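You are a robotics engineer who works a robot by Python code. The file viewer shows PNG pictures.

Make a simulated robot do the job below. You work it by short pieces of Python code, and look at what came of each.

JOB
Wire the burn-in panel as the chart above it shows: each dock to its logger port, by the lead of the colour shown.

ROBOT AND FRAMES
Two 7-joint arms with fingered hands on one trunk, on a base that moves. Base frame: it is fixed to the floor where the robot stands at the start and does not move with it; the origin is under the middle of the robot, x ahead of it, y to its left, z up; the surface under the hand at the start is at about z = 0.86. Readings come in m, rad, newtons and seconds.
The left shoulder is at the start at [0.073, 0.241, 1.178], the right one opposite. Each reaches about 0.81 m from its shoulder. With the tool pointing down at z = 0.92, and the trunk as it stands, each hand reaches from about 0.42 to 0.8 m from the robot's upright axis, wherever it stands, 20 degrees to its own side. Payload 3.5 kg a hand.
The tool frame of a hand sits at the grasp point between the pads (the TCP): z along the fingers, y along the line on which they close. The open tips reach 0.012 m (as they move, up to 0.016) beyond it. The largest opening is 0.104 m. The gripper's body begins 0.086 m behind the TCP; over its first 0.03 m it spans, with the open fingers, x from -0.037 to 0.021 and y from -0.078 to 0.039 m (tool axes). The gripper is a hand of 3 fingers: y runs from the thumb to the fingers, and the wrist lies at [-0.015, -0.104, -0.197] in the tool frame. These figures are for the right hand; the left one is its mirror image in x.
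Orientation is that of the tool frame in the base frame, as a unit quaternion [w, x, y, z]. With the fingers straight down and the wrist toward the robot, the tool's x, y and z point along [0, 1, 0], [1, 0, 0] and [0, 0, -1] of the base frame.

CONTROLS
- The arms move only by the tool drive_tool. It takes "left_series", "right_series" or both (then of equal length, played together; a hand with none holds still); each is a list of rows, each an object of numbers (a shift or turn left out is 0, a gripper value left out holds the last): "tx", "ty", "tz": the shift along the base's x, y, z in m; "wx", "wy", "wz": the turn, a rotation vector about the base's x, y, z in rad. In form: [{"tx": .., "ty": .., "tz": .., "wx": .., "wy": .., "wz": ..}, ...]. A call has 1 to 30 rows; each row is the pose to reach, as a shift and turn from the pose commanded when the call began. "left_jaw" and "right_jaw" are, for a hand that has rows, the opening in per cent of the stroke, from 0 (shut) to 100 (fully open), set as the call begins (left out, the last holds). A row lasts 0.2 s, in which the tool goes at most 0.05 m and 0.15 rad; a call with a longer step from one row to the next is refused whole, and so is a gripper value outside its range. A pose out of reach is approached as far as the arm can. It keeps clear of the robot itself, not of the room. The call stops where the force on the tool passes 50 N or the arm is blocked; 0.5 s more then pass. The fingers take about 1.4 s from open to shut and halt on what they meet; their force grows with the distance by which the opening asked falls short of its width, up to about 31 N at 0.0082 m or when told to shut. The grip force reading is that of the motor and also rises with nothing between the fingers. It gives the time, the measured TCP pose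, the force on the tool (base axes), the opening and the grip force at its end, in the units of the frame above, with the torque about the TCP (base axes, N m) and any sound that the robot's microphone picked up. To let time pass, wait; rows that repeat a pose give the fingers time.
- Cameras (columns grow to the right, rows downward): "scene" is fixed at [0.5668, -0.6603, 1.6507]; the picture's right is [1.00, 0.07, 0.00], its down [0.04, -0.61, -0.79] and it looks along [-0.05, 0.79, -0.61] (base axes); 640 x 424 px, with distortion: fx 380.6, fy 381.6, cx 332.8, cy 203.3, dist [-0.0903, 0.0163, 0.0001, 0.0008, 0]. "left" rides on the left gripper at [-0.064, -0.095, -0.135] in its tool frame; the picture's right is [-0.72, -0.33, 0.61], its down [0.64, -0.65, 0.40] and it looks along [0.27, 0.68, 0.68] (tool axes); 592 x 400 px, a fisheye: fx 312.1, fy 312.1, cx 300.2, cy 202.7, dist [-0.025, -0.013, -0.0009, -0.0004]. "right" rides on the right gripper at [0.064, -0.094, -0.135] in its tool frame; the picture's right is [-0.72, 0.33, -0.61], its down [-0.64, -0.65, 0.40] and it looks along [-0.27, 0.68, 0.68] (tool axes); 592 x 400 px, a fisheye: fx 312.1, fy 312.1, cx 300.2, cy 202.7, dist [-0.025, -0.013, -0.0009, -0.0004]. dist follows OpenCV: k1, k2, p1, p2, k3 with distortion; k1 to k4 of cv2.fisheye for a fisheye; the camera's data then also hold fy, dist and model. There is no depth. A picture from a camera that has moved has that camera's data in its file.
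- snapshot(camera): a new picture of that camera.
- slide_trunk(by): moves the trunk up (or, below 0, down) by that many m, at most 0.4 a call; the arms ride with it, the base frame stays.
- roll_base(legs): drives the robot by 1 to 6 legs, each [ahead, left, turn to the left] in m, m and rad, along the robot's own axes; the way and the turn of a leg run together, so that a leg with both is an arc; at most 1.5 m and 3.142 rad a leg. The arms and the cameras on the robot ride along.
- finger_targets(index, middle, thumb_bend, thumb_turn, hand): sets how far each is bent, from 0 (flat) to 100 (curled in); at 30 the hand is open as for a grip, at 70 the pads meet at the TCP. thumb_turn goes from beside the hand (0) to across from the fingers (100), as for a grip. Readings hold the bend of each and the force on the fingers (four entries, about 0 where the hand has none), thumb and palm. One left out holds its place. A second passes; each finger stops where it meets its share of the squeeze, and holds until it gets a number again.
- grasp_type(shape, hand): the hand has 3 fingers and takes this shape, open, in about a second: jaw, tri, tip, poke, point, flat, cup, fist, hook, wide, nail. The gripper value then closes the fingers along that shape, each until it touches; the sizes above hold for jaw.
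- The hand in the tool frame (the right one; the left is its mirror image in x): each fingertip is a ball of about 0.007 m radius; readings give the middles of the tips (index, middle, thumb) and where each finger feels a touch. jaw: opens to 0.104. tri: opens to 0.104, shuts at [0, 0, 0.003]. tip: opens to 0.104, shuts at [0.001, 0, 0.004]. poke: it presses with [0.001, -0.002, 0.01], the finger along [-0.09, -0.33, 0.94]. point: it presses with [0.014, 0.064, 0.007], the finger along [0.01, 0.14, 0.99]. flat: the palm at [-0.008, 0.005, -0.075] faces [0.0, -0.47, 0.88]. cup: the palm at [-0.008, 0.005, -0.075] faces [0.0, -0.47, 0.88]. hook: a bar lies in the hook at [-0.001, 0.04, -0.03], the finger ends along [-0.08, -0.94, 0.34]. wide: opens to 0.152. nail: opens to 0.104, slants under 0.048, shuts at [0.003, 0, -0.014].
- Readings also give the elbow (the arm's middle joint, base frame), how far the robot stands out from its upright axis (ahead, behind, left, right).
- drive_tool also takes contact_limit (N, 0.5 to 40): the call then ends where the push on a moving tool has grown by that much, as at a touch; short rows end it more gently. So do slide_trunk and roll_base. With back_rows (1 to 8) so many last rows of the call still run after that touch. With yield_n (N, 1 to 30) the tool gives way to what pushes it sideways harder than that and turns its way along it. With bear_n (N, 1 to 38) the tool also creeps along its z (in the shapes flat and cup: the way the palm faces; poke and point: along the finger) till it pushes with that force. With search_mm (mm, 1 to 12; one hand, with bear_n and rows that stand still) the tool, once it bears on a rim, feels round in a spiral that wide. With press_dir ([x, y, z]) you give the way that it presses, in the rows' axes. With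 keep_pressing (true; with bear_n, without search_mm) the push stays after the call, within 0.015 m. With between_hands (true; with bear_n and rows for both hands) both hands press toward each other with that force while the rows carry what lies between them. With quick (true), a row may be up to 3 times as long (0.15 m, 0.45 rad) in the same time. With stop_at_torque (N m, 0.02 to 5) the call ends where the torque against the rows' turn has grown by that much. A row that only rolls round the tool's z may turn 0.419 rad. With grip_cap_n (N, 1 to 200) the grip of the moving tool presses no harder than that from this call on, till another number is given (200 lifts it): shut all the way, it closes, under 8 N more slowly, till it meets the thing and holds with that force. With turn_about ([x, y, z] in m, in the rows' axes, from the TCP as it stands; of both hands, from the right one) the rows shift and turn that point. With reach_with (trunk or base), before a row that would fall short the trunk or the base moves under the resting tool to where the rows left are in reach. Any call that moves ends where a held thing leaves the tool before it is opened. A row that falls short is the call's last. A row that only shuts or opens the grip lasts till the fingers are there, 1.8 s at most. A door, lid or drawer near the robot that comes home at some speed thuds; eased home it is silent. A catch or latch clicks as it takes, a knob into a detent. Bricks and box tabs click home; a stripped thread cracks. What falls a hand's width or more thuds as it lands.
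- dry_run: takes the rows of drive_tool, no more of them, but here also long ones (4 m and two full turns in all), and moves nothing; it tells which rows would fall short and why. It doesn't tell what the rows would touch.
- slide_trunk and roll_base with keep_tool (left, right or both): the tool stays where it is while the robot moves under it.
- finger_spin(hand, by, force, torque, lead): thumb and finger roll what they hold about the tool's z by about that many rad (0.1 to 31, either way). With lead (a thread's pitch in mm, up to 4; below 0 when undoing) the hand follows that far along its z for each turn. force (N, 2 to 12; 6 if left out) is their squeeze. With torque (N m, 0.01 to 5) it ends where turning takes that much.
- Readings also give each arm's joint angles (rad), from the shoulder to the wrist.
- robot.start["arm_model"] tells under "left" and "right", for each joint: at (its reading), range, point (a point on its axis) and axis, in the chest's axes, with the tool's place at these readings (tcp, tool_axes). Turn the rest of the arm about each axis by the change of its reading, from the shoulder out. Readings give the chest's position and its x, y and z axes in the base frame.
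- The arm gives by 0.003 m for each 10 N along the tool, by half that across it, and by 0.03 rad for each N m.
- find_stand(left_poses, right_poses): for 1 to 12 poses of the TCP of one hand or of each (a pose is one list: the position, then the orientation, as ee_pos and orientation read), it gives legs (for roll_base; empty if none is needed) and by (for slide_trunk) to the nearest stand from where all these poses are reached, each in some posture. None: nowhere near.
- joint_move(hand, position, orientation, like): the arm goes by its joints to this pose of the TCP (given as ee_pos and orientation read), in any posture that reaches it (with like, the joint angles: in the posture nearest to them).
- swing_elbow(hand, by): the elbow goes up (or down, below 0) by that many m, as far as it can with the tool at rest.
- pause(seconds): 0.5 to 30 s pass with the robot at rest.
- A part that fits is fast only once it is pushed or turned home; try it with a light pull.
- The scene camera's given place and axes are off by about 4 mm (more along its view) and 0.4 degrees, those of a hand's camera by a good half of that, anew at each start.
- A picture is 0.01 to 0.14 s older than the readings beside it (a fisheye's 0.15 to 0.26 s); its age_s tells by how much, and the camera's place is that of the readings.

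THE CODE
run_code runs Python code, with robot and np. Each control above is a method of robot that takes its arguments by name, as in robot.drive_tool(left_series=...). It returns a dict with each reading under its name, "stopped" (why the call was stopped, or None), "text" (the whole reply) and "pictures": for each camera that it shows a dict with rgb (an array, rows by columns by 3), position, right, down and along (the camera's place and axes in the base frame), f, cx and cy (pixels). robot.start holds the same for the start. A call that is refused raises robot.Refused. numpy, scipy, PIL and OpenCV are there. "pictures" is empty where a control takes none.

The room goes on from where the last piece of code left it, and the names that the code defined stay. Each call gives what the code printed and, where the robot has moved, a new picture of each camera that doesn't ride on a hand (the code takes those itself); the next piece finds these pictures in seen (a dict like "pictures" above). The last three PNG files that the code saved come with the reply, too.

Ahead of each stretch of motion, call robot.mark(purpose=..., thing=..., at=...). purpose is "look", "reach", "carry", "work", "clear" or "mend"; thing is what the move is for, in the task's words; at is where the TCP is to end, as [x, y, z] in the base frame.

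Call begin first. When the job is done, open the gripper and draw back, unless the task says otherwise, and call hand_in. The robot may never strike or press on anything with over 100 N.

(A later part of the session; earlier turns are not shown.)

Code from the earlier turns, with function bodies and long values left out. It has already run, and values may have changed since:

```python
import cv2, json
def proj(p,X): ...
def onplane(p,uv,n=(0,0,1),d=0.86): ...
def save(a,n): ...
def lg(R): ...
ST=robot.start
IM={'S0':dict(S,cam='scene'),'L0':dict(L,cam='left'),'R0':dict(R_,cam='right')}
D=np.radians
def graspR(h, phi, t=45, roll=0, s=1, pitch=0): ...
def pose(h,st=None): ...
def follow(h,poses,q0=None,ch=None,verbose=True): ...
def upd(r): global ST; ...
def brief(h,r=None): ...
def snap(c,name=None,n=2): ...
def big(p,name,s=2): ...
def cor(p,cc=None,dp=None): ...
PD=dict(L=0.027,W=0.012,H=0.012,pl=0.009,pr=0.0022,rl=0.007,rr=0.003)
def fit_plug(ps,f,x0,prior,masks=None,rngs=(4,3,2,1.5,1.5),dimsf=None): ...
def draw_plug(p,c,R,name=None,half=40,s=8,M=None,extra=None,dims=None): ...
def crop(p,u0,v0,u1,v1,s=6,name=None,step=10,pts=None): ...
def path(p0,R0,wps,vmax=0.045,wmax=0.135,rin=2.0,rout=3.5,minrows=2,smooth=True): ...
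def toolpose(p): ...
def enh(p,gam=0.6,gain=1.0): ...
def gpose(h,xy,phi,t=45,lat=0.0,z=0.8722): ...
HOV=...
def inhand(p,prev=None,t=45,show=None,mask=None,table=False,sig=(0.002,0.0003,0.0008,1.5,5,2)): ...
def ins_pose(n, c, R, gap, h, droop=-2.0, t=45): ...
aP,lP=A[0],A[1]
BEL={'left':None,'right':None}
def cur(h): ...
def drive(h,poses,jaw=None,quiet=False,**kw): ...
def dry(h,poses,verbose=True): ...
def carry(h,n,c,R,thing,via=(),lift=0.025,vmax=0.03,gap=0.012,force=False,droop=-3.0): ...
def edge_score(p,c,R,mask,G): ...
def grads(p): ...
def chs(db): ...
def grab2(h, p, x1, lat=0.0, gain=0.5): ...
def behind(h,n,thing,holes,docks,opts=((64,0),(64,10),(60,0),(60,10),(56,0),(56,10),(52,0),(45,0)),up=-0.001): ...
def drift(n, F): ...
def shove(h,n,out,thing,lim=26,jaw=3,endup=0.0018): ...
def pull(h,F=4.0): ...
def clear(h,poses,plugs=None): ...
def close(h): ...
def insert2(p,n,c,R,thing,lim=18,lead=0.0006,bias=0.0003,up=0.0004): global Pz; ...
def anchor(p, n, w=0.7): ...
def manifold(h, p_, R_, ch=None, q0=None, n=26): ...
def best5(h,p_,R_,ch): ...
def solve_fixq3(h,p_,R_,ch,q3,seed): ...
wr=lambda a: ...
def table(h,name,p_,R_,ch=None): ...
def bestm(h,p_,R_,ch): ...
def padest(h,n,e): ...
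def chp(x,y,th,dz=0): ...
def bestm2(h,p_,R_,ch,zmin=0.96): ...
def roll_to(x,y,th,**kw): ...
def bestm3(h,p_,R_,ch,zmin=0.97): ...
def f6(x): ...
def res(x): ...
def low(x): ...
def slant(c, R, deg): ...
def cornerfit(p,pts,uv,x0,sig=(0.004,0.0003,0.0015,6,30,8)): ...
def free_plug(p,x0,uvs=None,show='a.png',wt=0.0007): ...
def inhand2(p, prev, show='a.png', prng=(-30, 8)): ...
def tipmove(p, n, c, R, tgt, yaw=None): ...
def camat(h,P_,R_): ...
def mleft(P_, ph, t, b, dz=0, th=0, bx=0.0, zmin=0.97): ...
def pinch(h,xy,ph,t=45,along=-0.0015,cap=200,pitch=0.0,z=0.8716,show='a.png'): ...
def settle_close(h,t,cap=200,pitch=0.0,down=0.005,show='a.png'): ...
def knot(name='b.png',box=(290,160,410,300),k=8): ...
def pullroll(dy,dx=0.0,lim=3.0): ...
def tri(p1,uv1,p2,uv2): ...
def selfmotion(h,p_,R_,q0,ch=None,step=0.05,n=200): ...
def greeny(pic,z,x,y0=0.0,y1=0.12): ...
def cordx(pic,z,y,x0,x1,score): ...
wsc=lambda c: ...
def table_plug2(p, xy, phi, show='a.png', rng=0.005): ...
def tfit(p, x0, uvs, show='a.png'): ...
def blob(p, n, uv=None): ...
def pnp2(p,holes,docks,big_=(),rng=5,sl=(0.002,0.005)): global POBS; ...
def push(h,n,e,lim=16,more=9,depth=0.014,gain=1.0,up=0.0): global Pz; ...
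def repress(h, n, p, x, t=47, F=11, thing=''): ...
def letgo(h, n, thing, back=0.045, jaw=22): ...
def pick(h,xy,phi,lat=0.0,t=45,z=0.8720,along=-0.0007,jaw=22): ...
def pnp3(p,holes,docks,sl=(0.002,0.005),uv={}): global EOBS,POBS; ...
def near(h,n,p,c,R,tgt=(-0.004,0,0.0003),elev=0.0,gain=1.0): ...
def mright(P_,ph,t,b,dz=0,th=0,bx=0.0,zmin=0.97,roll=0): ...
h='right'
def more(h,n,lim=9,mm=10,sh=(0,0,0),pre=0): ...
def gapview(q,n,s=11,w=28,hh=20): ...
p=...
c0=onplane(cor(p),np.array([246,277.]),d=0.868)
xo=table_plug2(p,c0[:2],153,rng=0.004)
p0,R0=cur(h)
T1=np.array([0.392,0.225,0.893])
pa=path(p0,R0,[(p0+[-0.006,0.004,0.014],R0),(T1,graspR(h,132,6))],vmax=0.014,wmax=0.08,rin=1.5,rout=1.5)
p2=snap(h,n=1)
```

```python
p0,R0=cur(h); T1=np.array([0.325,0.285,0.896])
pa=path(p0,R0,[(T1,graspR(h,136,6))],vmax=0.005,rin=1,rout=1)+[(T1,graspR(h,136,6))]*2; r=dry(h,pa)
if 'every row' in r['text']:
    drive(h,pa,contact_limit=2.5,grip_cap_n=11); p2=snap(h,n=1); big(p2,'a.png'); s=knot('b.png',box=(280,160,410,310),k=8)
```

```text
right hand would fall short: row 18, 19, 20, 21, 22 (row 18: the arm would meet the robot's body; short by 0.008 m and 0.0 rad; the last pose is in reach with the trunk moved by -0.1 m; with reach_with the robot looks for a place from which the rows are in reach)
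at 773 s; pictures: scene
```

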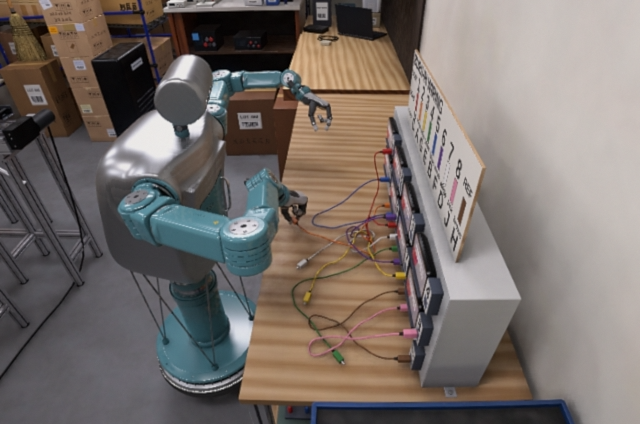

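```python
T1=np.array([0.345,0.305,0.896]); R1=graspR(h,136,12)
pa=path(p0,R0,[(T1,R1)],vmax=0.005,rin=1,rout=1)+[(T1,R1)]*2; r=dry(h,pa)
if 'every row' in r['text']:
    drive(h,pa,contact_limit=2.5,grip_cap_n=11); p2=snap(h,n=1); big(p2,'a.png'); s=knot('b.png',box=(280,160,410,310),k=8)
```

```text
every row is in reach
t=777.7 stop=None p=[0.3442 0.3044 0.8958] F=[1.8, -1.1, 1.0] T=[0.03, 0.01, 0.0] w=0.0089 g=10.6 ff=[9.6, 0.1, 0.0, 0.0, 9.5, 0.0]
   tips [[0.0013, 0.0104, 0.004], [-0.0095, -0.0018, -0.058], [-0.0016, -0.0116, 0.0025]] q [1.868, 0.25, -1.7, 2.225, -2.178, 1.063, -1.703]
    left_mean force: [0.65, -0.18, 0.25] | right_mean force: [1.56, -0.84, -0.37] | right_touch: [[-0.0004, 0.0069, 0.0031], -, [0.0, -0.0061, 0.0023]] | right joints allow a turn about the tool's z of: [6.283, -0.524]
at 779 s; pictures: scene, a.png, b.png
```

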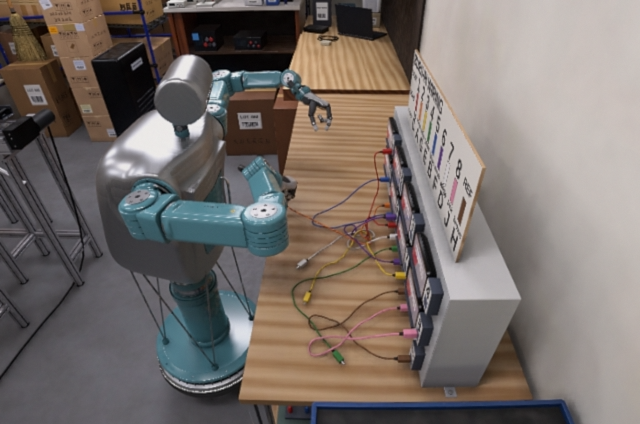

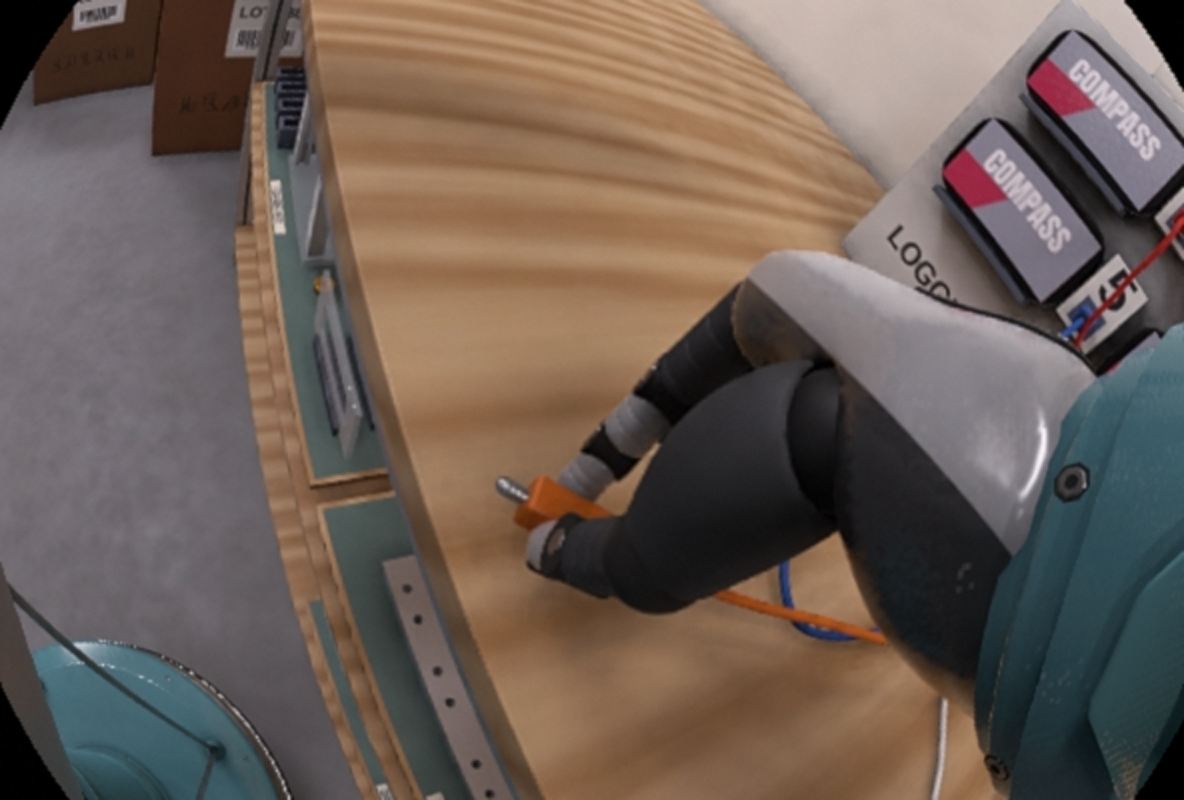

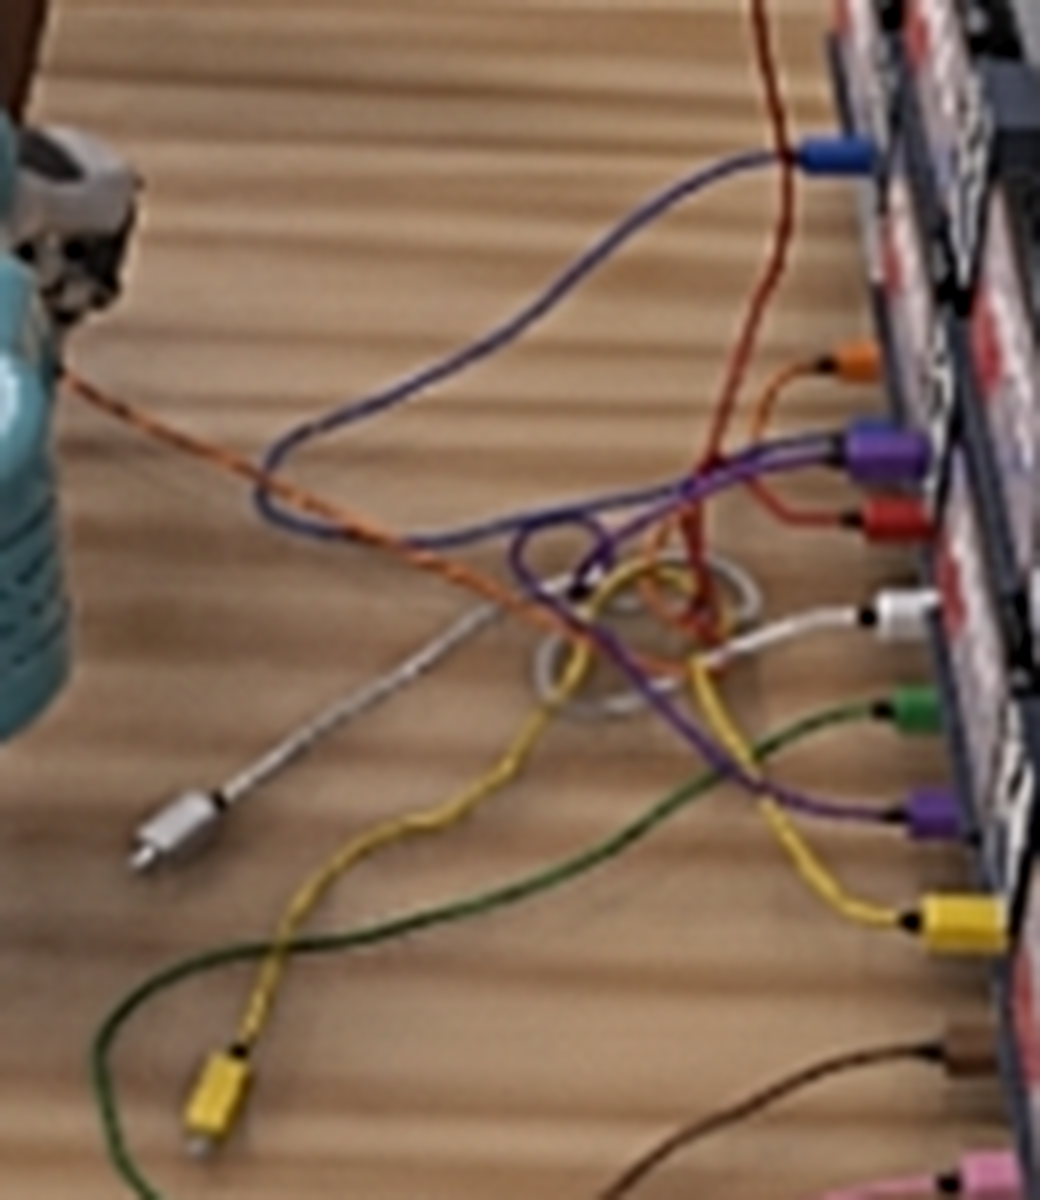

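```python
p0,R0=cur(h); L_=np.array([0.367,0.285,0.8732]); Rl=graspR(h,130,6)
pa=path(p0,R0,[(L_+[-0.003,0.003,0.007],Rl),(L_,Rl)],vmax=0.01,wmax=0.06,rin=1,rout=2)
robot.mark(purpose='mend',thing='orange plug, laid down for a slanted grip',at=L_.tolist()); drive(h,pa)
p0,R0=cur(h); G,Rg=gpose(h,L_[:2],132,52); Hv=G-0.04*Rg[:,2]
pa=[(p0,R0),(p0+[0,0,0.001],R0)]+path(p0+[0,0,0.001],R0,[(p0+[0.004,-0.004,0.018],graspR(h,131,14)),(Hv,Rg)],vmax=0.02,wmax=0.135); r=dry(h,pa+[(G,Rg)])
robot.mark(purpose='reach',thing='orange plug',at=G.tolist()); drive(h,pa,jaw=23,grip_cap_n=200); p=snap(h,n=3); big(p,'a.png')
```

```text
t=780.5 stop=None p=[0.3674 0.2845 0.8738] F=[0.9, 0.1, 0.6] T=[0.0, -0.01, 0.02] w=0.0102 g=10.8 ff=[9.4, 0.0, 0.0, 0.0, 9.5, 0.0]
   tips [[0.0013, 0.0104, 0.004], [-0.0095, -0.0018, -0.058], [0.001, -0.0111, 0.0032]] q [1.873, 0.237, -1.775, 2.222, -2.269, 1.157, -1.623]
    right_touch: [[0.0006, 0.0069, 0.0026], -, [0.0005, -0.006, 0.0035]] | right joints allow a turn about the tool's z of: [5.236, -0.698]
every row is in reach
t=784.1 stop=None p=[0.3894 0.2584 0.8986] F=[0.4, 0.1, 0.9] T=[0.0, 0.01, 0.01] w=0.0238 g=0.1 ff=[0.1, 0.0, 0.1, 0.0, 0.0, 0.0]
   tips [[0.0006, 0.0195, 0.0046], [-0.0087, -0.0036, -0.0477], [-0.0002, -0.0198, 0.0022]] q [1.621, 0.679, -1.709, 2.026, -1.414, 0.391, -2.445]
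    right joints allow a turn about the tool's z of: [0.0, 0.0]
at 784 s; pictures: scene, a.png
```

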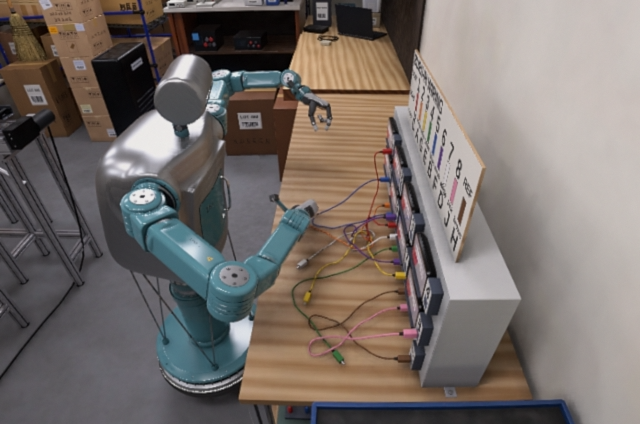

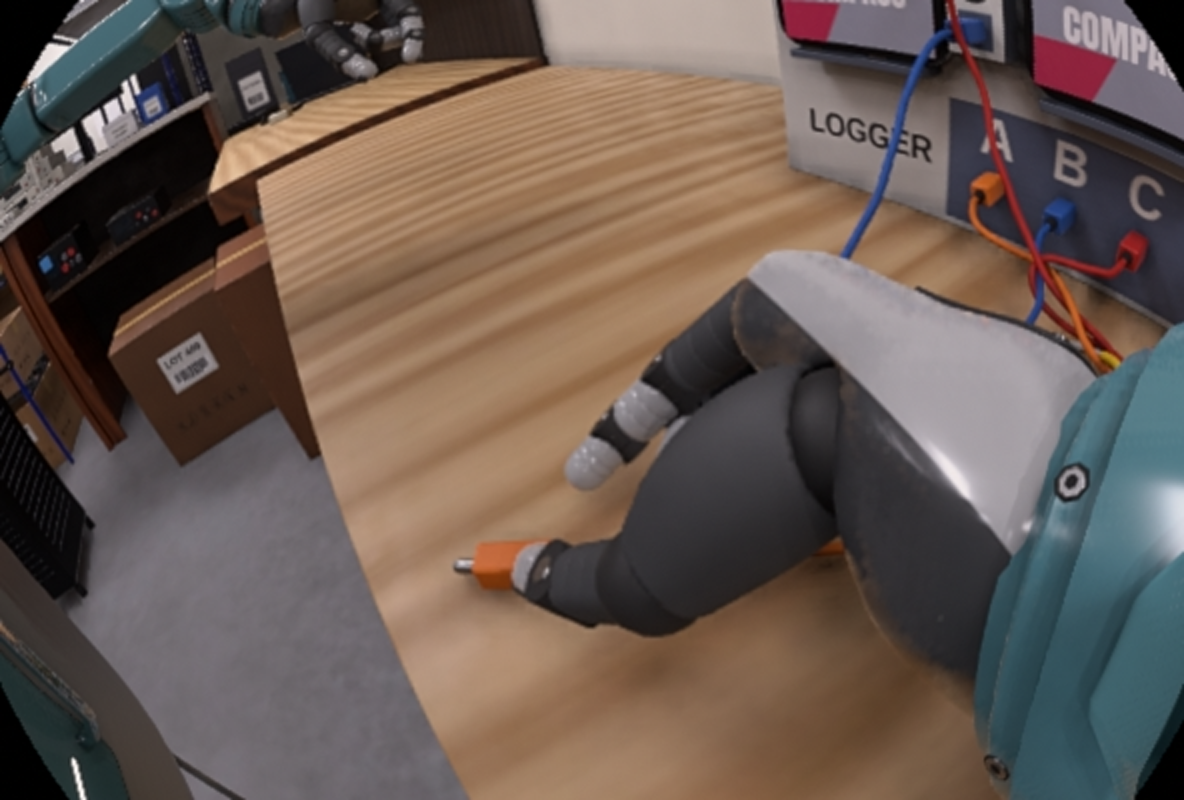

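```python
c0=onplane(cor(p),np.array([255,282.]),d=0.868); print(c0)
xo=table_plug2(p,c0[:2],150,rng=0.004); print(cur(h)[0],pose(h)[0], np.degrees(lg(cur(h)[1]@pose(h)[1].T)))
for t in (52,46):
    G,Rg=gpose(h,xo[:2],np.degrees(xo[2]),t); r=dry(h,path(*cur(h),[(G,Rg)],wmax=0.05)); print(mright(G,np.degrees(xo[2]),t,0.213))
```

```text
[0.3671 0.2791 0.868 ]
[(-30, 0.6), (-15, 0.68), (0, 0.69), (15, 0.67), (30, 0.67), (45, 0.6)]
plug centre [0.3689 0.2782] phi,roll,pitch [147.6  -3.3   0.3] rms 0.50 n 20
[0.3904 0.2605 0.8968] [0.3894 0.2584 0.8986] [ 0.1412 -0.1822  0.3433]
every row is in reach
0.05 [ 1.48  0.54 -1.6   1.85 -1.09  0.61 -2.95] el [ 0.36 -0.16  1.02]
every row is in reach
0.27 [ 1.26  0.51 -1.3   1.9  -1.48  0.85 -2.74] el [ 0.34 -0.15  0.97]
at 784 s; pictures: scene, a.png
```

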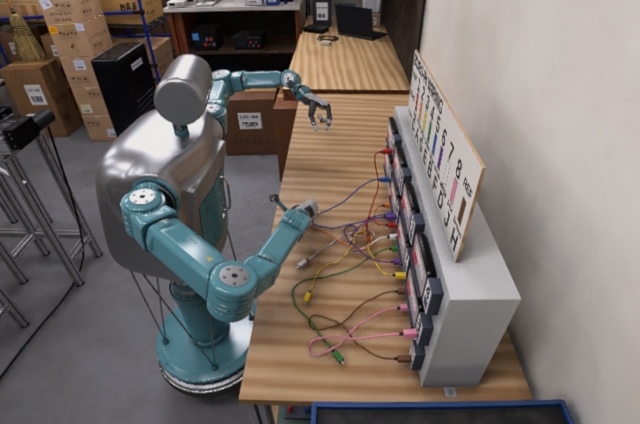

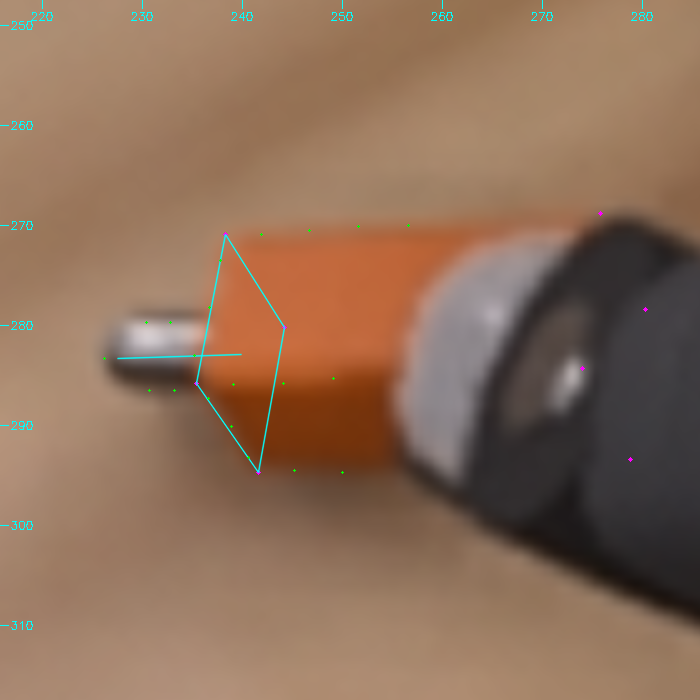

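```python
def pinch2(h,xy,ph,t=52,along=-0.0015,z=0.8717,cap=200,jaw=22):
    G,Rg=gpose(h,xy,ph,t,0,z); G=G+along*np.array([np.cos(D(ph)),np.sin(D(ph)),0]); p0,R0=cur(h)
    pa=path(p0,R0,[(G+[0,0,0.014]-0.008*Rg[:,2]*[1,1,0],Rg),(G+[0,0,0.006]-0.003*Rg[:,2]*[1,1,0],Rg)],vmax=0.009,wmax=0.07,rin=1,rout=0)+[(G+[0,0,0.003],Rg),(G+[0,0,0.0015],Rg)]
    drive(h,pa,jaw=jaw,quiet=True); d=G-pose(h)[0]; print('left to go mm',(d*1e3).round(1),ST[h+'_fingertips'])
    d=np.clip(d,-0.004,0.004); d[:2]*=0.7; p0,R0=cur(h)
    drive(h,[(p0+d*0.7,R0),(p0+d,R0)],jaw=jaw,quiet=True); print('off mm',((pose(h)[0]-G)*1e3).round(1),ST[h+'_finger forces'])
    r=upd(robot.drive_tool(**{h+'_series':[dict(tz=0.0)]*3,h+'_jaw':0},grip_cap_n=cap)); brief(h); BEL[h]=None
    p=snap(h); c,R,xh,_=inhand(p,np.r_[0.0148,0,-0.002,0,D(t-45),0],show='a.png',sig=(0.003,0.0004,0.001,3,2,3)); return c,R,xh
c,R,xh=pinch2(h,xo[:2],147.3,t=52,along=-0.002)
```

```text
left to go mm [ 1.5  1.  -1.2] [[0.0006, 0.0195, 0.0046], [-0.0087, -0.0036, -0.0477], [-0.0002, -0.0198, 0.0022]]
off mm [-0.4 -0.   1.1] [0.0, 0.1, 0.0, 0.0, 0.1, 0.0]
t=788.6 stop=None p=[0.3729 0.2766 0.8728] F=[0.3, 0.0, -0.1] T=[-0.04, -0.01, -0.02] w=0.0053 g=31.2 ff=[30.9, 0.0, 0.0, 0.0, 31.0, 0.0]
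   tips [[0.0007, 0.01, 0.0041], [-0.009, -0.0038, -0.0567], [0.0003, -0.011, 0.0022]] q [1.443, 0.538, -1.543, 1.815, -1.119, 0.663, -2.941]
    left_mean force: [-0.03, -0.12, 0.01] | right_mean force: [-0.09, 0.16, 1.52] | right_touch: [[0.0004, 0.0065, 0.0046], -, [-0.0004, -0.0074, 0.0032]] | right joints allow a turn about the tool's z of: [3.142, 0.0]
in hand: mm [15.62 -0.07 -2.01] deg [-4.2  7.5  5.3] sd [0.3  0.34 0.39] [0.8 1.  1.4] rms 0.87 n 23 tip(a,l,up) [27.2 -1.2 -7.5]
at 789 s; pictures: scene, a.png
```

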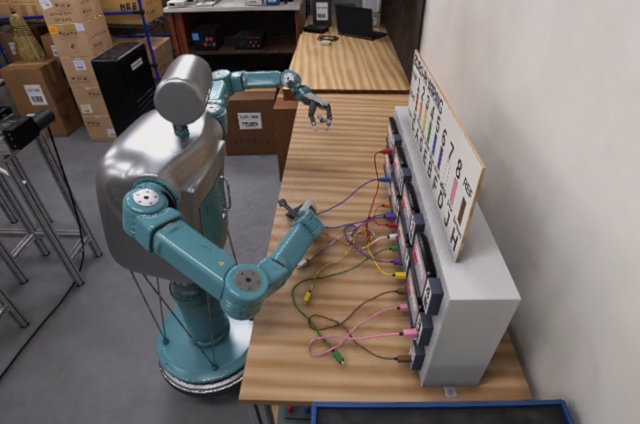

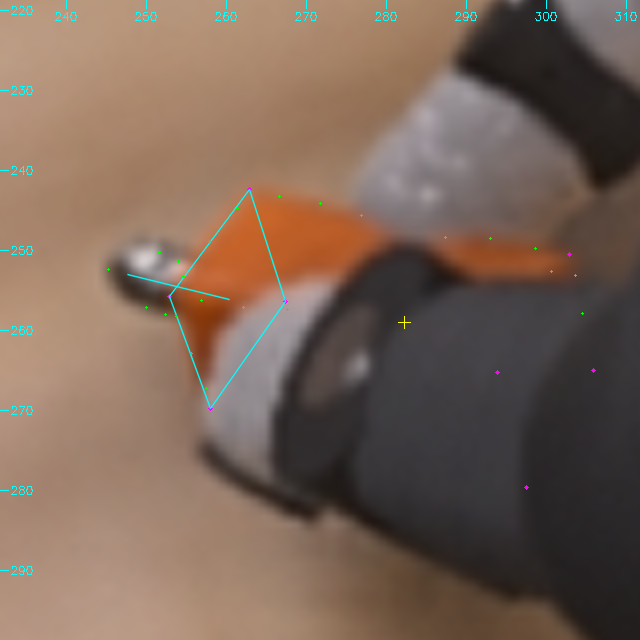

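```python
BEL[h]=None; p0,R0=cur(h)
via=[(np.array([0.386,0.245,0.905]),graspR(h,140,52)),(np.array([0.405,0.16,0.975]),graspR(h,115,50)),(np.array([0.485,0.125,1.055]),graspR(h,84,48)),(np.array([0.565,0.135,1.095]),graspR(h,44,47)),(np.array([0.612,0.134,1.103]),graspR(h,14,46))]
Pi,Ri=ins_pose('2',c,R,0.012,h,droop=-7)
pa=path(p0,R0,via+[(Pi-0.02*aP+[0,0,0.005],Ri),(Pi,Ri)],vmax=0.04); print(clear(h,pa))
p=carry(h,'2',c,R,'orange plug to dock 2',via=via,lift=0,droop=-7,vmax=0.04)
if p: big(p,'b.png'); c,R,xh,_=inhand2(p,xh,show='a.png'); s=knot('c.png',box=(280,130,420,290),k=7)
```

```text
(0.0227, 22, 0, 'panel')
rows 23
every row is in reach
t=792.0 stop=stopped in row 12 (right hand): the held thing left the tool; the commanded pose is now the measured one p=[0.4949 0.1237 1.0614] F=[0.1, 0.3, 0.7] T=[0.01, -0.01, -0.03] w=0.0 g=0.1 ff=[0.1, 0.1, 0.0, 0.0, 0.0, 0.0]
   tips [[0.0031, -0.0071, -0.0007], [-0.0094, -0.0043, -0.0473], [-0.0058, 0.003, -0.0018]] q [1.979, 1.026, -1.468, 2.323, -2.058, 0.962, -1.166]
    right joints allow a turn about the tool's z of: [6.283, -0.698] | heard: thud | stopped in row 12 (right hand): the held thing left the tool; the commanded pose is now the measured one
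coarse 0.41 [ -4. -17.   5.]
in hand: mm [15.13 -0.01 -2.18] deg [ -3.7 -16.9   5.4] sd [0.15 0.26 0.34] [1.2 1.7 1.9] rms 0.90 n 13 tip(a,l,up) [22.3  0.7  5. ]
at 792 s; pictures: scene, b.png, a.png, c.png
```

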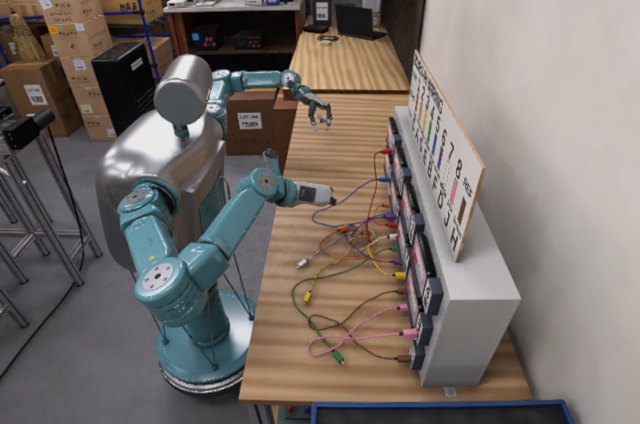

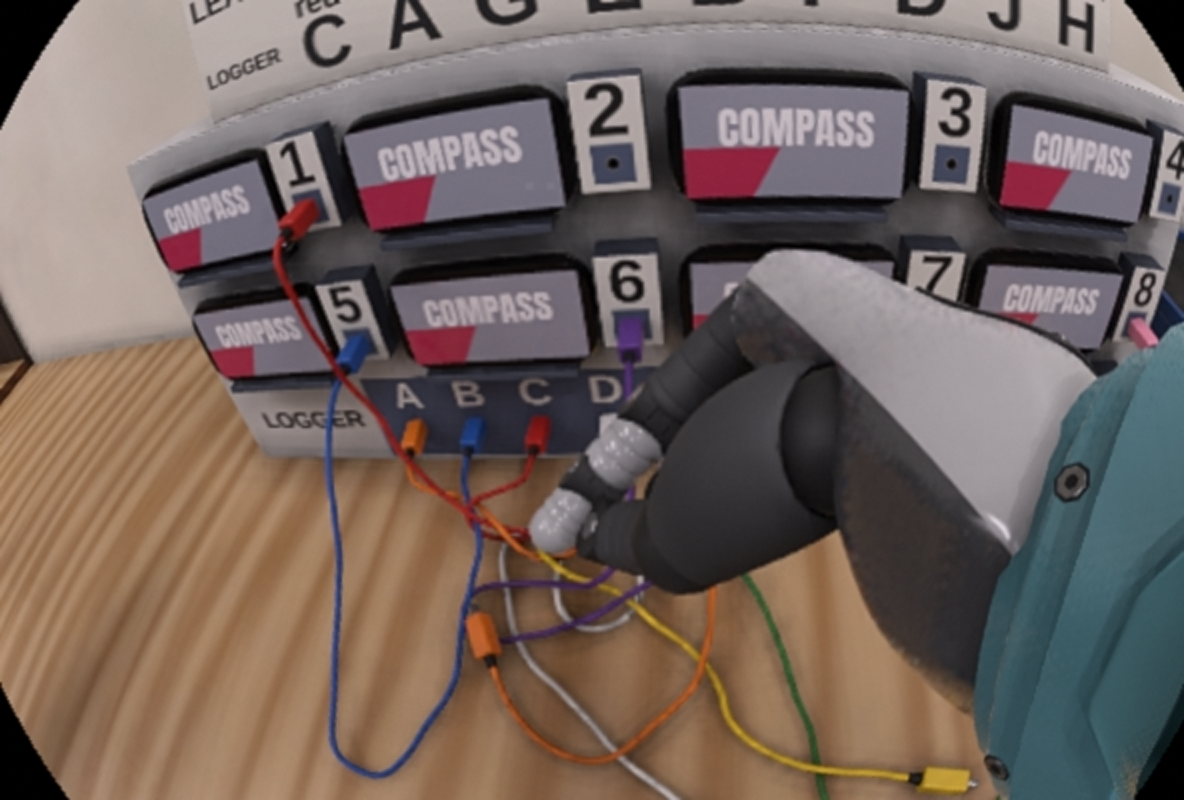

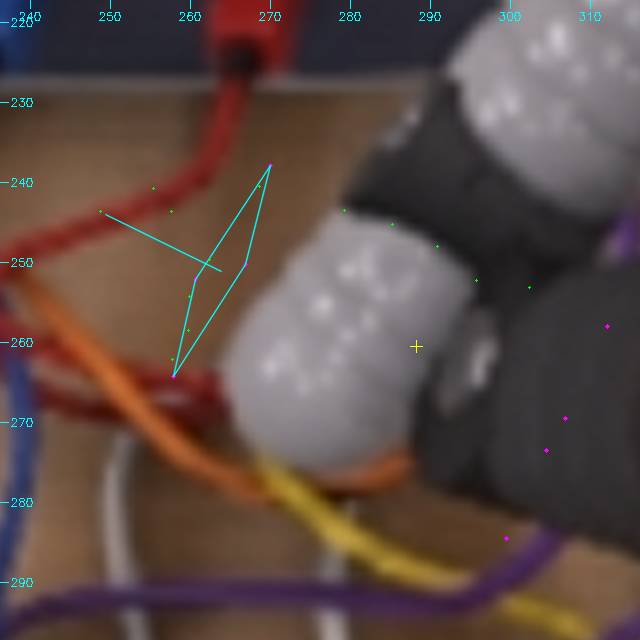

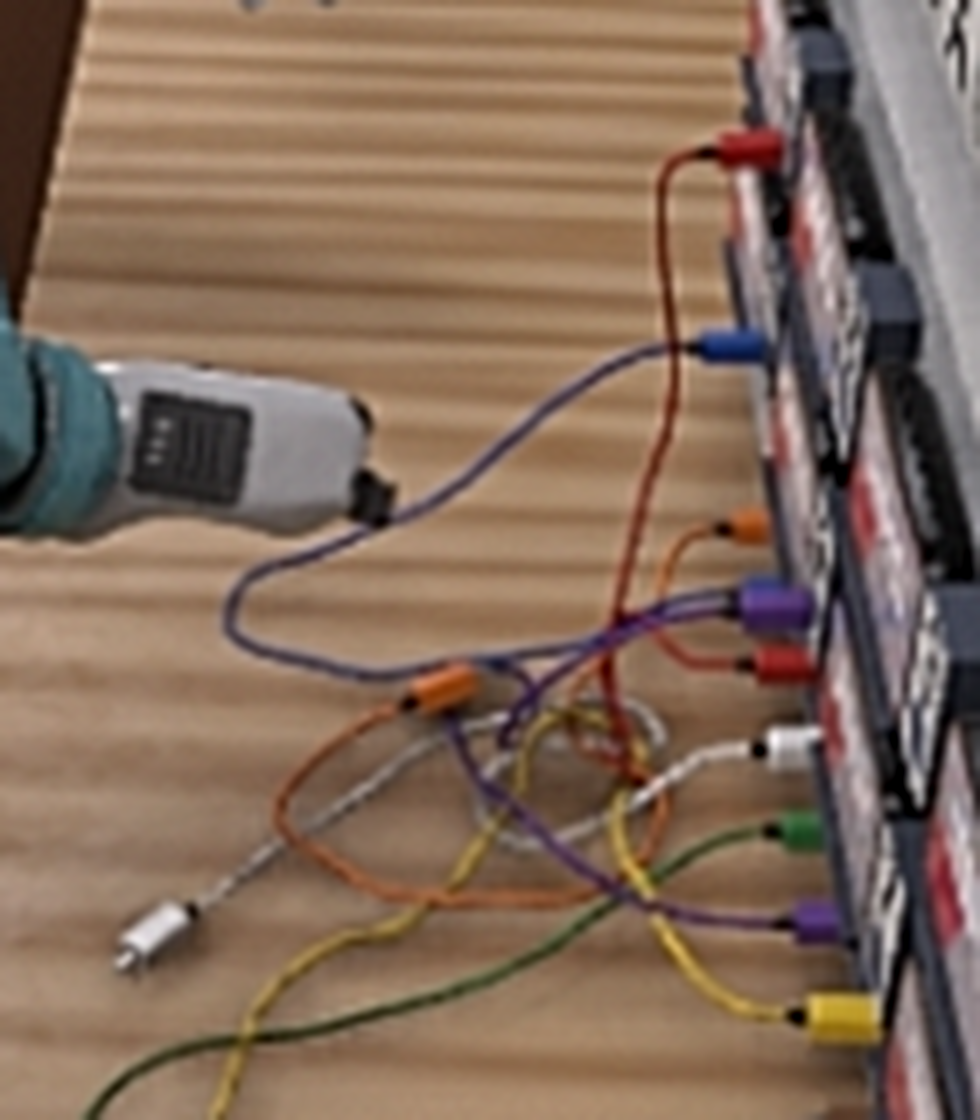

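```python
pnp3(p,['2','3','4'],['1','2','3','5','6'])
crop(p,210,270,300,360,11,'a.png'); s=knot('b.png',box=(325,210,375,250),k=20)
uvs=np.array([280+443/7-0.43,130+688/7-0.43]); print(tri(p,np.array([241.5,317.5]),s,uvs))
print(tri(p,np.array([246,333]),s,np.array([280+403/7-0.43,130+706/7-0.43])))
```

```text
pnp R313 [('2', [-0.1, 0.1]), ('3', [-0.2, 0.1]), ('4', [0.1, -0.4])] edges 91 rms 0.43 slack [ 1.   0.6  3.1 -0.6  5.4  5.4]
(array([0.545, 0.219, 0.871]), array([ 0.1,  0.2,  0.3, -0.3]))
(array([0.528, 0.21 , 0.867]), array([ 0. ,  0. ,  0.1, -0.1]))
at 792 s; pictures: a.png, b.png
```

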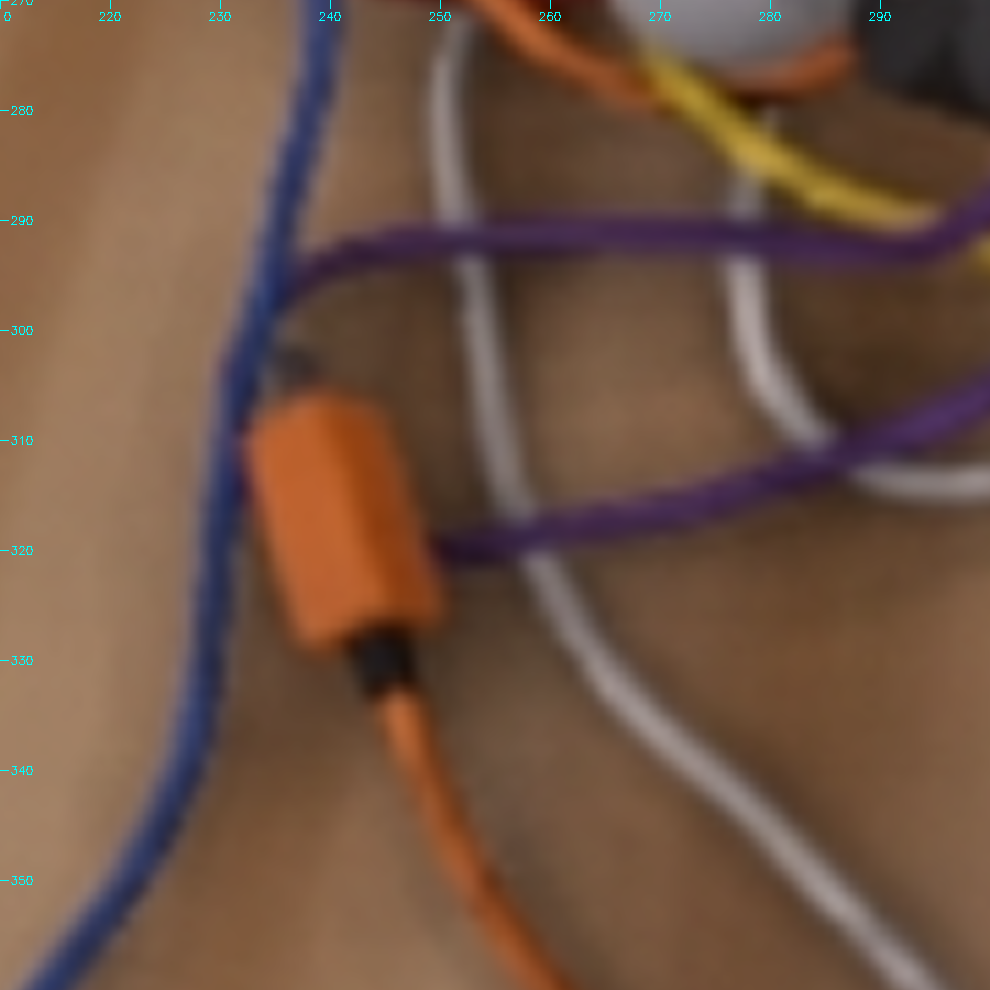

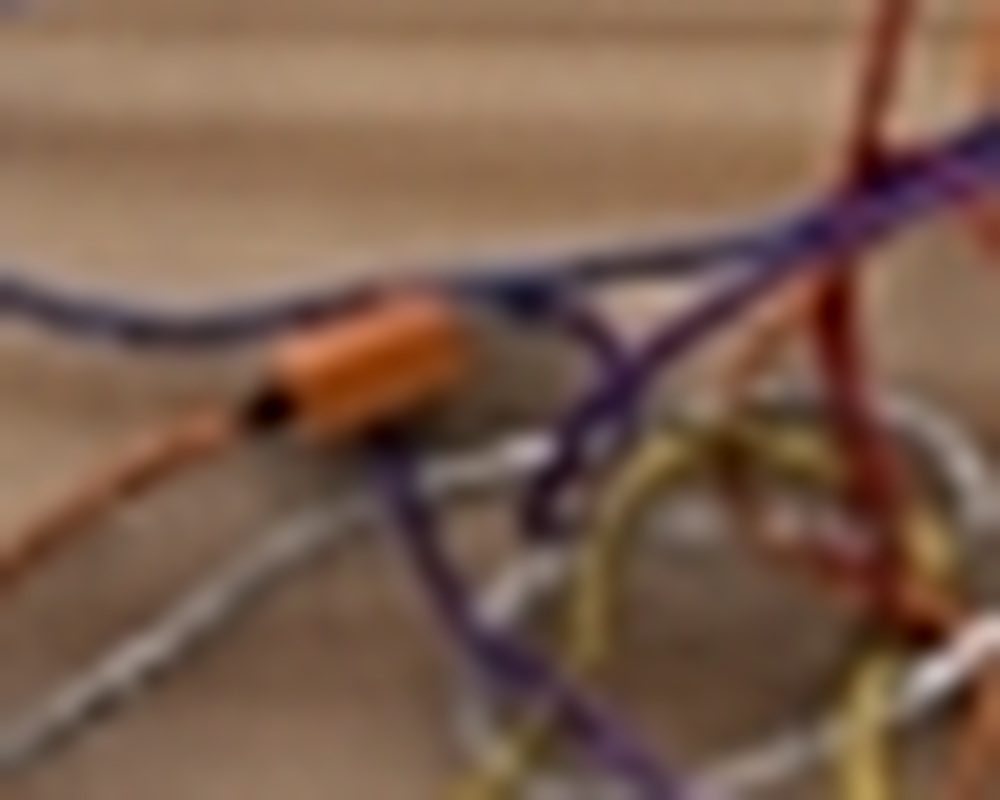

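```python
BEL[h]=None; p0,R0=cur(h); G,Rg=gpose(h,(0.545,0.219),28,52,z=0.875); Hv=G-0.05*Rg[:,2]
pa=path(p0,R0,[(np.array([0.515,0.165,0.985]),graspR(h,55,50)),(Hv,Rg)],vmax=0.03); print(len(pa),clear(h,pa)); follow(h,pa+[(G,Rg)]); r=dry(h,pa+[(G,Rg)])
for P_,ph_ in (((0.47,0.195,0.872),45),((0.47,0.195,0.872),65),((0.49,0.205,0.872),35),((0.50,0.275,0.872),45)): print(P_,ph_,mright(P_,ph_,54,0.213,zmin=0.94))
if 'every row' in r['text']:
    robot.mark(purpose='mend',thing='orange plug that slipped and fell',at=G.tolist()); drive(h,pa[:5],jaw=40,quiet=True); drive(h,pa[5:],jaw=22); p=snap(h,n=3); big(p,'a.png')
```

```text
11 (0.1014, 3, 1, '6')
  max err 0.0001 min margin 0.13 end q [ 2.04 -0.08 -2.2   1.9  -2.34  1.63  0.43] elbow [0.387 0.018 1.161]
every row is in reach
(0.47, 0.195, 0.872) 45 0.09 [ 1.9   0.16 -2.2   2.34 -2.77  1.8   0.35] el [ 0.4  -0.05  1.12]
(0.47, 0.195, 0.872) 65 -0.21 [ 2.15  0.21 -2.5   2.39 -3.07  1.37  0.41] el [ 0.39 -0.08  1.19]
(0.49, 0.205, 0.872) 35 0.21 [ 1.97 -0.01 -2.2   2.18 -2.51  1.8   0.51] el [ 0.4  -0.    1.14]
(0.5, 0.275, 0.872) 45 0.28 [ 2.01 -0.13 -2.2   2.04 -2.54  1.61  0.42] el [0.39 0.03 1.15]
t=795.2 stop=None p=[0.5088 0.1994 0.9059] F=[-0.2, 0.8, -0.3] T=[0.01, 0.02, 0.02] w=0.0209 g=0.1 ff=[0.0, 0.0, 0.0, 0.0, 0.0, 0.0]
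   tips [[0.0, 0.0179, 0.0041], [-0.009, -0.0039, -0.047], [0.0004, -0.0197, 0.0031]] q [1.784, 0.14, -1.878, 2.101, -2.571, 1.988, 0.168]
    right joints allow a turn about the tool's z of: [4.189, -0.873]
at 795 s; pictures: scene, a.png
```

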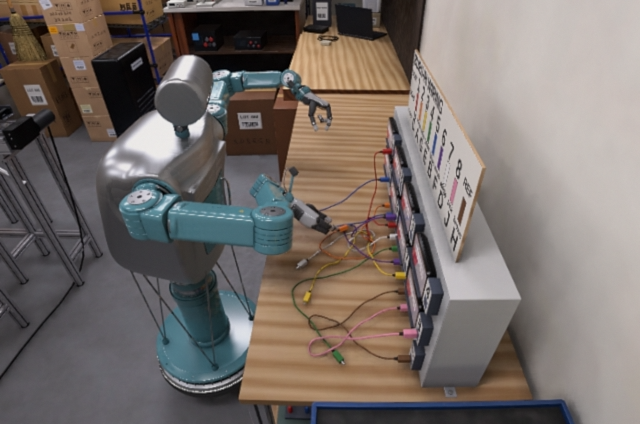

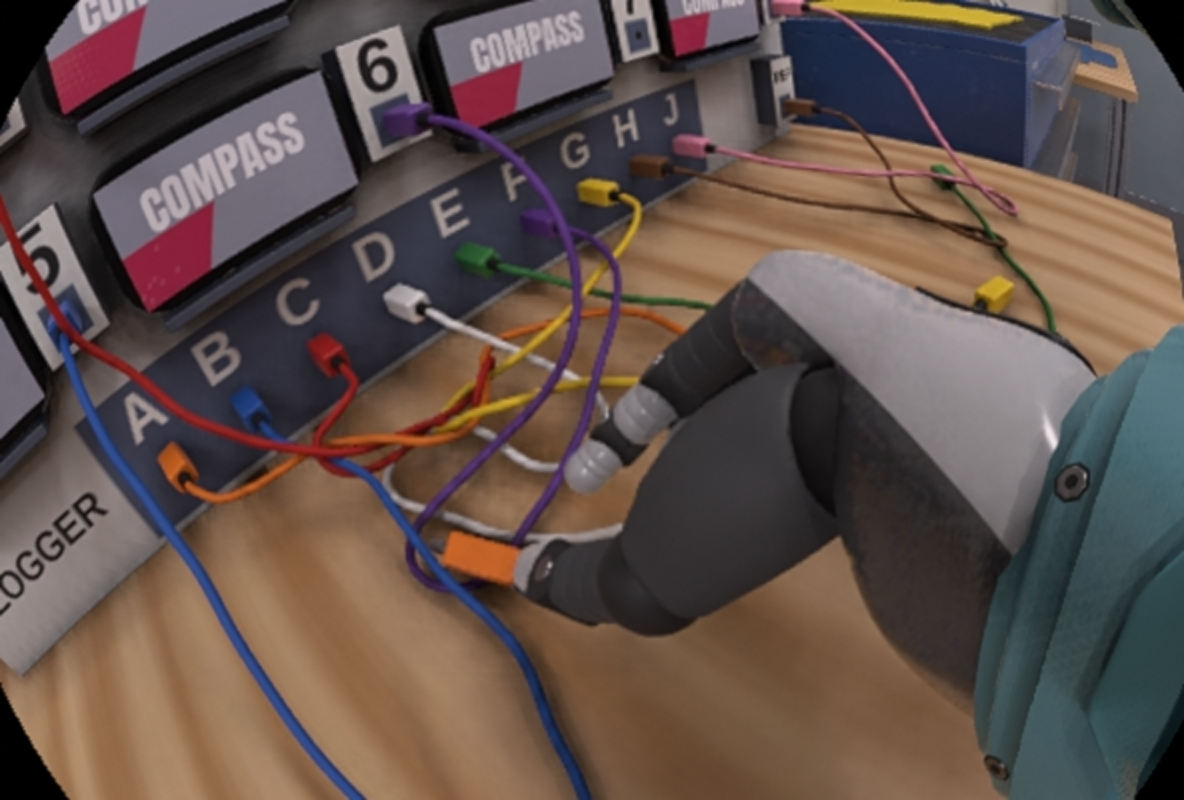

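```python
pA=IM['R313']; pnp3(p,['7'],['5','6','7'])
x0=np.r_[0.5565,0.225,0.8735,D(28),D(-10),D(-25)]
best=(-1,None); GA,GB=grads(cor(pA)),grads(cor(p))
for ro in (-45,-30,-15,0,15,30):
    for pi in (-15,-8,0):
        for dx in (-0.002,0,0.002):
            for dy in (-0.002,0,0.002):
                for dz in (-0.002,0,0.002):
                    x=x0+np.r_[dx,dy,dz,0,0,0]; x[4]=D(pi); x[5]=D(ro); sc=edge_score(cor(pA),*f6(x),None,GA)+edge_score(cor(p),*f6(x),HOV[h],GB)
                    if sc>best[0]: best=(sc,x)
x0=best[1]; print(best[0],x0[:3],np.degrees(x0[3:]))
x,sd,rms,Ms=fit_plug([cor(pA),cor(p)],f6,x0,lambda x:(x-x0)/np.array([.004,.004,.004,.15,.15,.2]),masks=[None,HOV[h]],rngs=(2.5,2,1.5,1.5))
cW,RW=f6(x); print('front',x[:3].round(4),np.degrees(x[3:]).round(1),np.degrees(sd[3:]).round(1),rms,'centre',(cW-RW[:,0]*PD['L']/2).round(4))
save(np.hstack([draw_plug(enh(cor(q)),cW,RW,None,half=30,s=10,M=M) for q,M in ((pA,Ms[0]),(p,Ms[1]))]),'a.png')
def cordy(pic,z,x,y0,y1,score):
    ys=np.arange(y0,y1,0.0003); X=np.c_[np.full_like(ys,x),ys,np.full_like(ys,z)]; uv=proj(pic,X).astype(np.float32)
    c_=cv2.remap(pic['rgb'].astype(np.float32),uv[None,:,0],uv[None,:,1],cv2.INTER_LINEAR)[0]; g=score(c_); g=np.maximum(g-(np.median(g)+0.6*(g.max()-np.median(g))),0)
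    return round(float((g*ys).sum()/g.sum()),4)
bsc=lambda c_:(c_[:,2]+0.5*c_[:,1]-1.5*c_[:,0])/(c_.sum(1)+1)
for x_ in (0.50,0.52,0.535,0.55,0.565): print(x_,[(z,cordy(cor(pA),z,x_,0.215,0.265,bsc),cordy(cor(p),z,x_,0.215,0.265,bsc),cordy(cor(s),z,x_,0.205,0.265,bsc)) for z in (0.866,0.874,0.882)])
```

```text
pnp R316 [('7', [0.1, -0.1])] edges 51 rms 0.39 slack [ 0.7  0.2  0.7 -1.4  0.5  0.7]
1.649315939926018 [0.5585 0.227  0.8715] [ 28.   0. -15.]
front [0.556  0.2259 0.8743] [ 29.3  -8.6 -23.3] [0.5 1.2 0.7] 0.8986422288019689 centre [0.5445 0.2195 0.8723]
0.5 [(0.866, 0.2344, 0.2358, 0.2337), (0.874, 0.23, 0.2352, 0.2249), (0.882, 0.2258, 0.2349, 0.216)]
0.52 [(0.866, 0.2321, 0.2324, 0.2346), (0.874, 0.2288, 0.2332, 0.2254), (0.882, 0.2256, 0.2343, 0.2162)]
0.535 [(0.866, 0.2343, 0.2326, 0.2454), (0.874, 0.2313, 0.234, 0.2351), (0.882, 0.2285, 0.2355, 0.2253)]
0.55 [(0.866, 0.2372, 0.234, 0.2534), (0.874, 0.2348, 0.2351, 0.2422), (0.882, 0.2319, 0.2357, 0.2328)]
0.565 [(0.866, 0.2394, 0.2341, 0.2446), (0.874, 0.2355, 0.2342, 0.2354), (0.882, 0.2319, 0.2348, 0.2261)]
at 795 s; pictures: a.png
```

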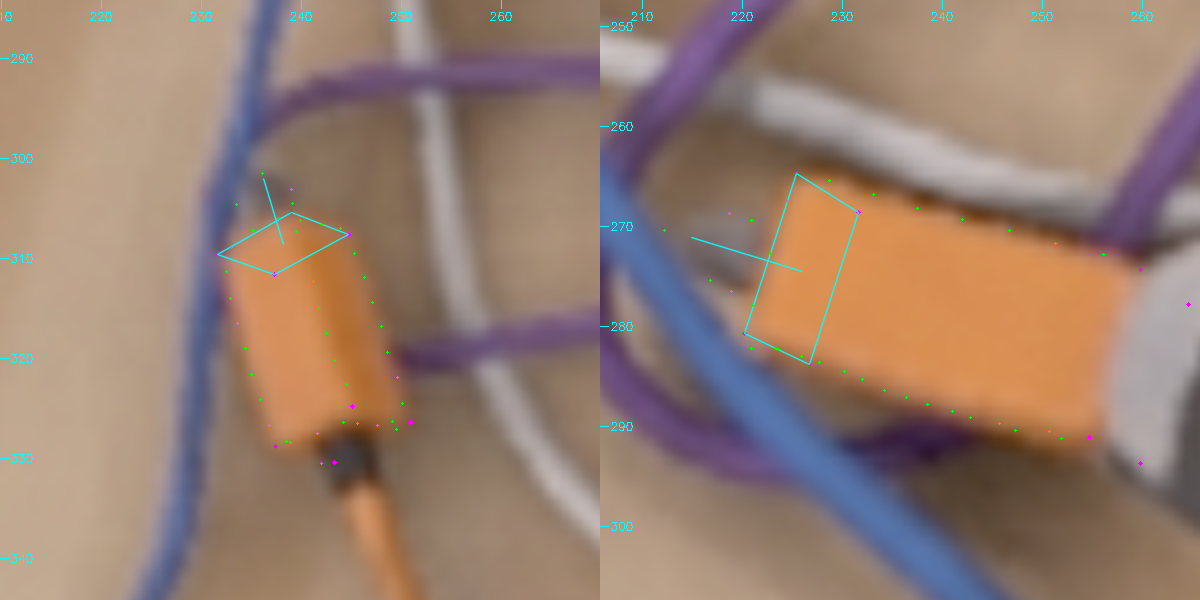

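```python
ph=29.3; a_=np.array([np.cos(D(ph)),np.sin(D(ph)),0]); l_=np.array([-a_[1],a_[0],0]); cen=cW-RW[:,0]*PD['L']/2
G,Rg=gpose(h,cen[:2],ph,55,lat=-0.0015,z=0.8755); G=G-0.0025*a_
tp,tR=toolpose(cor(p)); p0,R0=cur(h); print('vision - cmd',((tp-p0)*1e3).round(1),((tp-pose(h)[0])*1e3).round(1)); G-=0.6*(tp-p0)
pa=path(p0,R0,[(G-0.02*a_+[0,0,0.007],Rg),(G-0.009*a_+[0,0,0.002],Rg),(G,Rg)],vmax=0.007,wmax=0.05,rin=1,rout=2); r=dry(h,pa)
drive(h,pa,jaw=18); p2=snap(h,n=2); crop(enh(p2),220,200,340,320,7,'a.png'); print((pose(h)[0]-G)*1e3)
```

```text
vision - cmd [-0.5  0.3  0.1] [-0.7 -0.6  0. ]
every row is in reach
t=797.5 stop=None p=[0.5418 0.2157 0.8765] F=[0.8, 0.2, 0.9] T=[-0.02, -0.01, 0.02] w=0.0207 g=0.1 ff=[0.0, 0.1, 0.1, 0.0, 0.0, 0.1]
   tips [[0.0004, 0.0164, 0.0026], [-0.009, -0.0039, -0.047], [0.0005, -0.0169, 0.0024]] q [1.82, 0.058, -2.042, 1.932, -2.606, 1.805, 0.272]
    right joints allow a turn about the tool's z of: [4.538, -0.698]
[0.0588 1.0218 1.079 ]
at 798 s; pictures: scene, a.png
```

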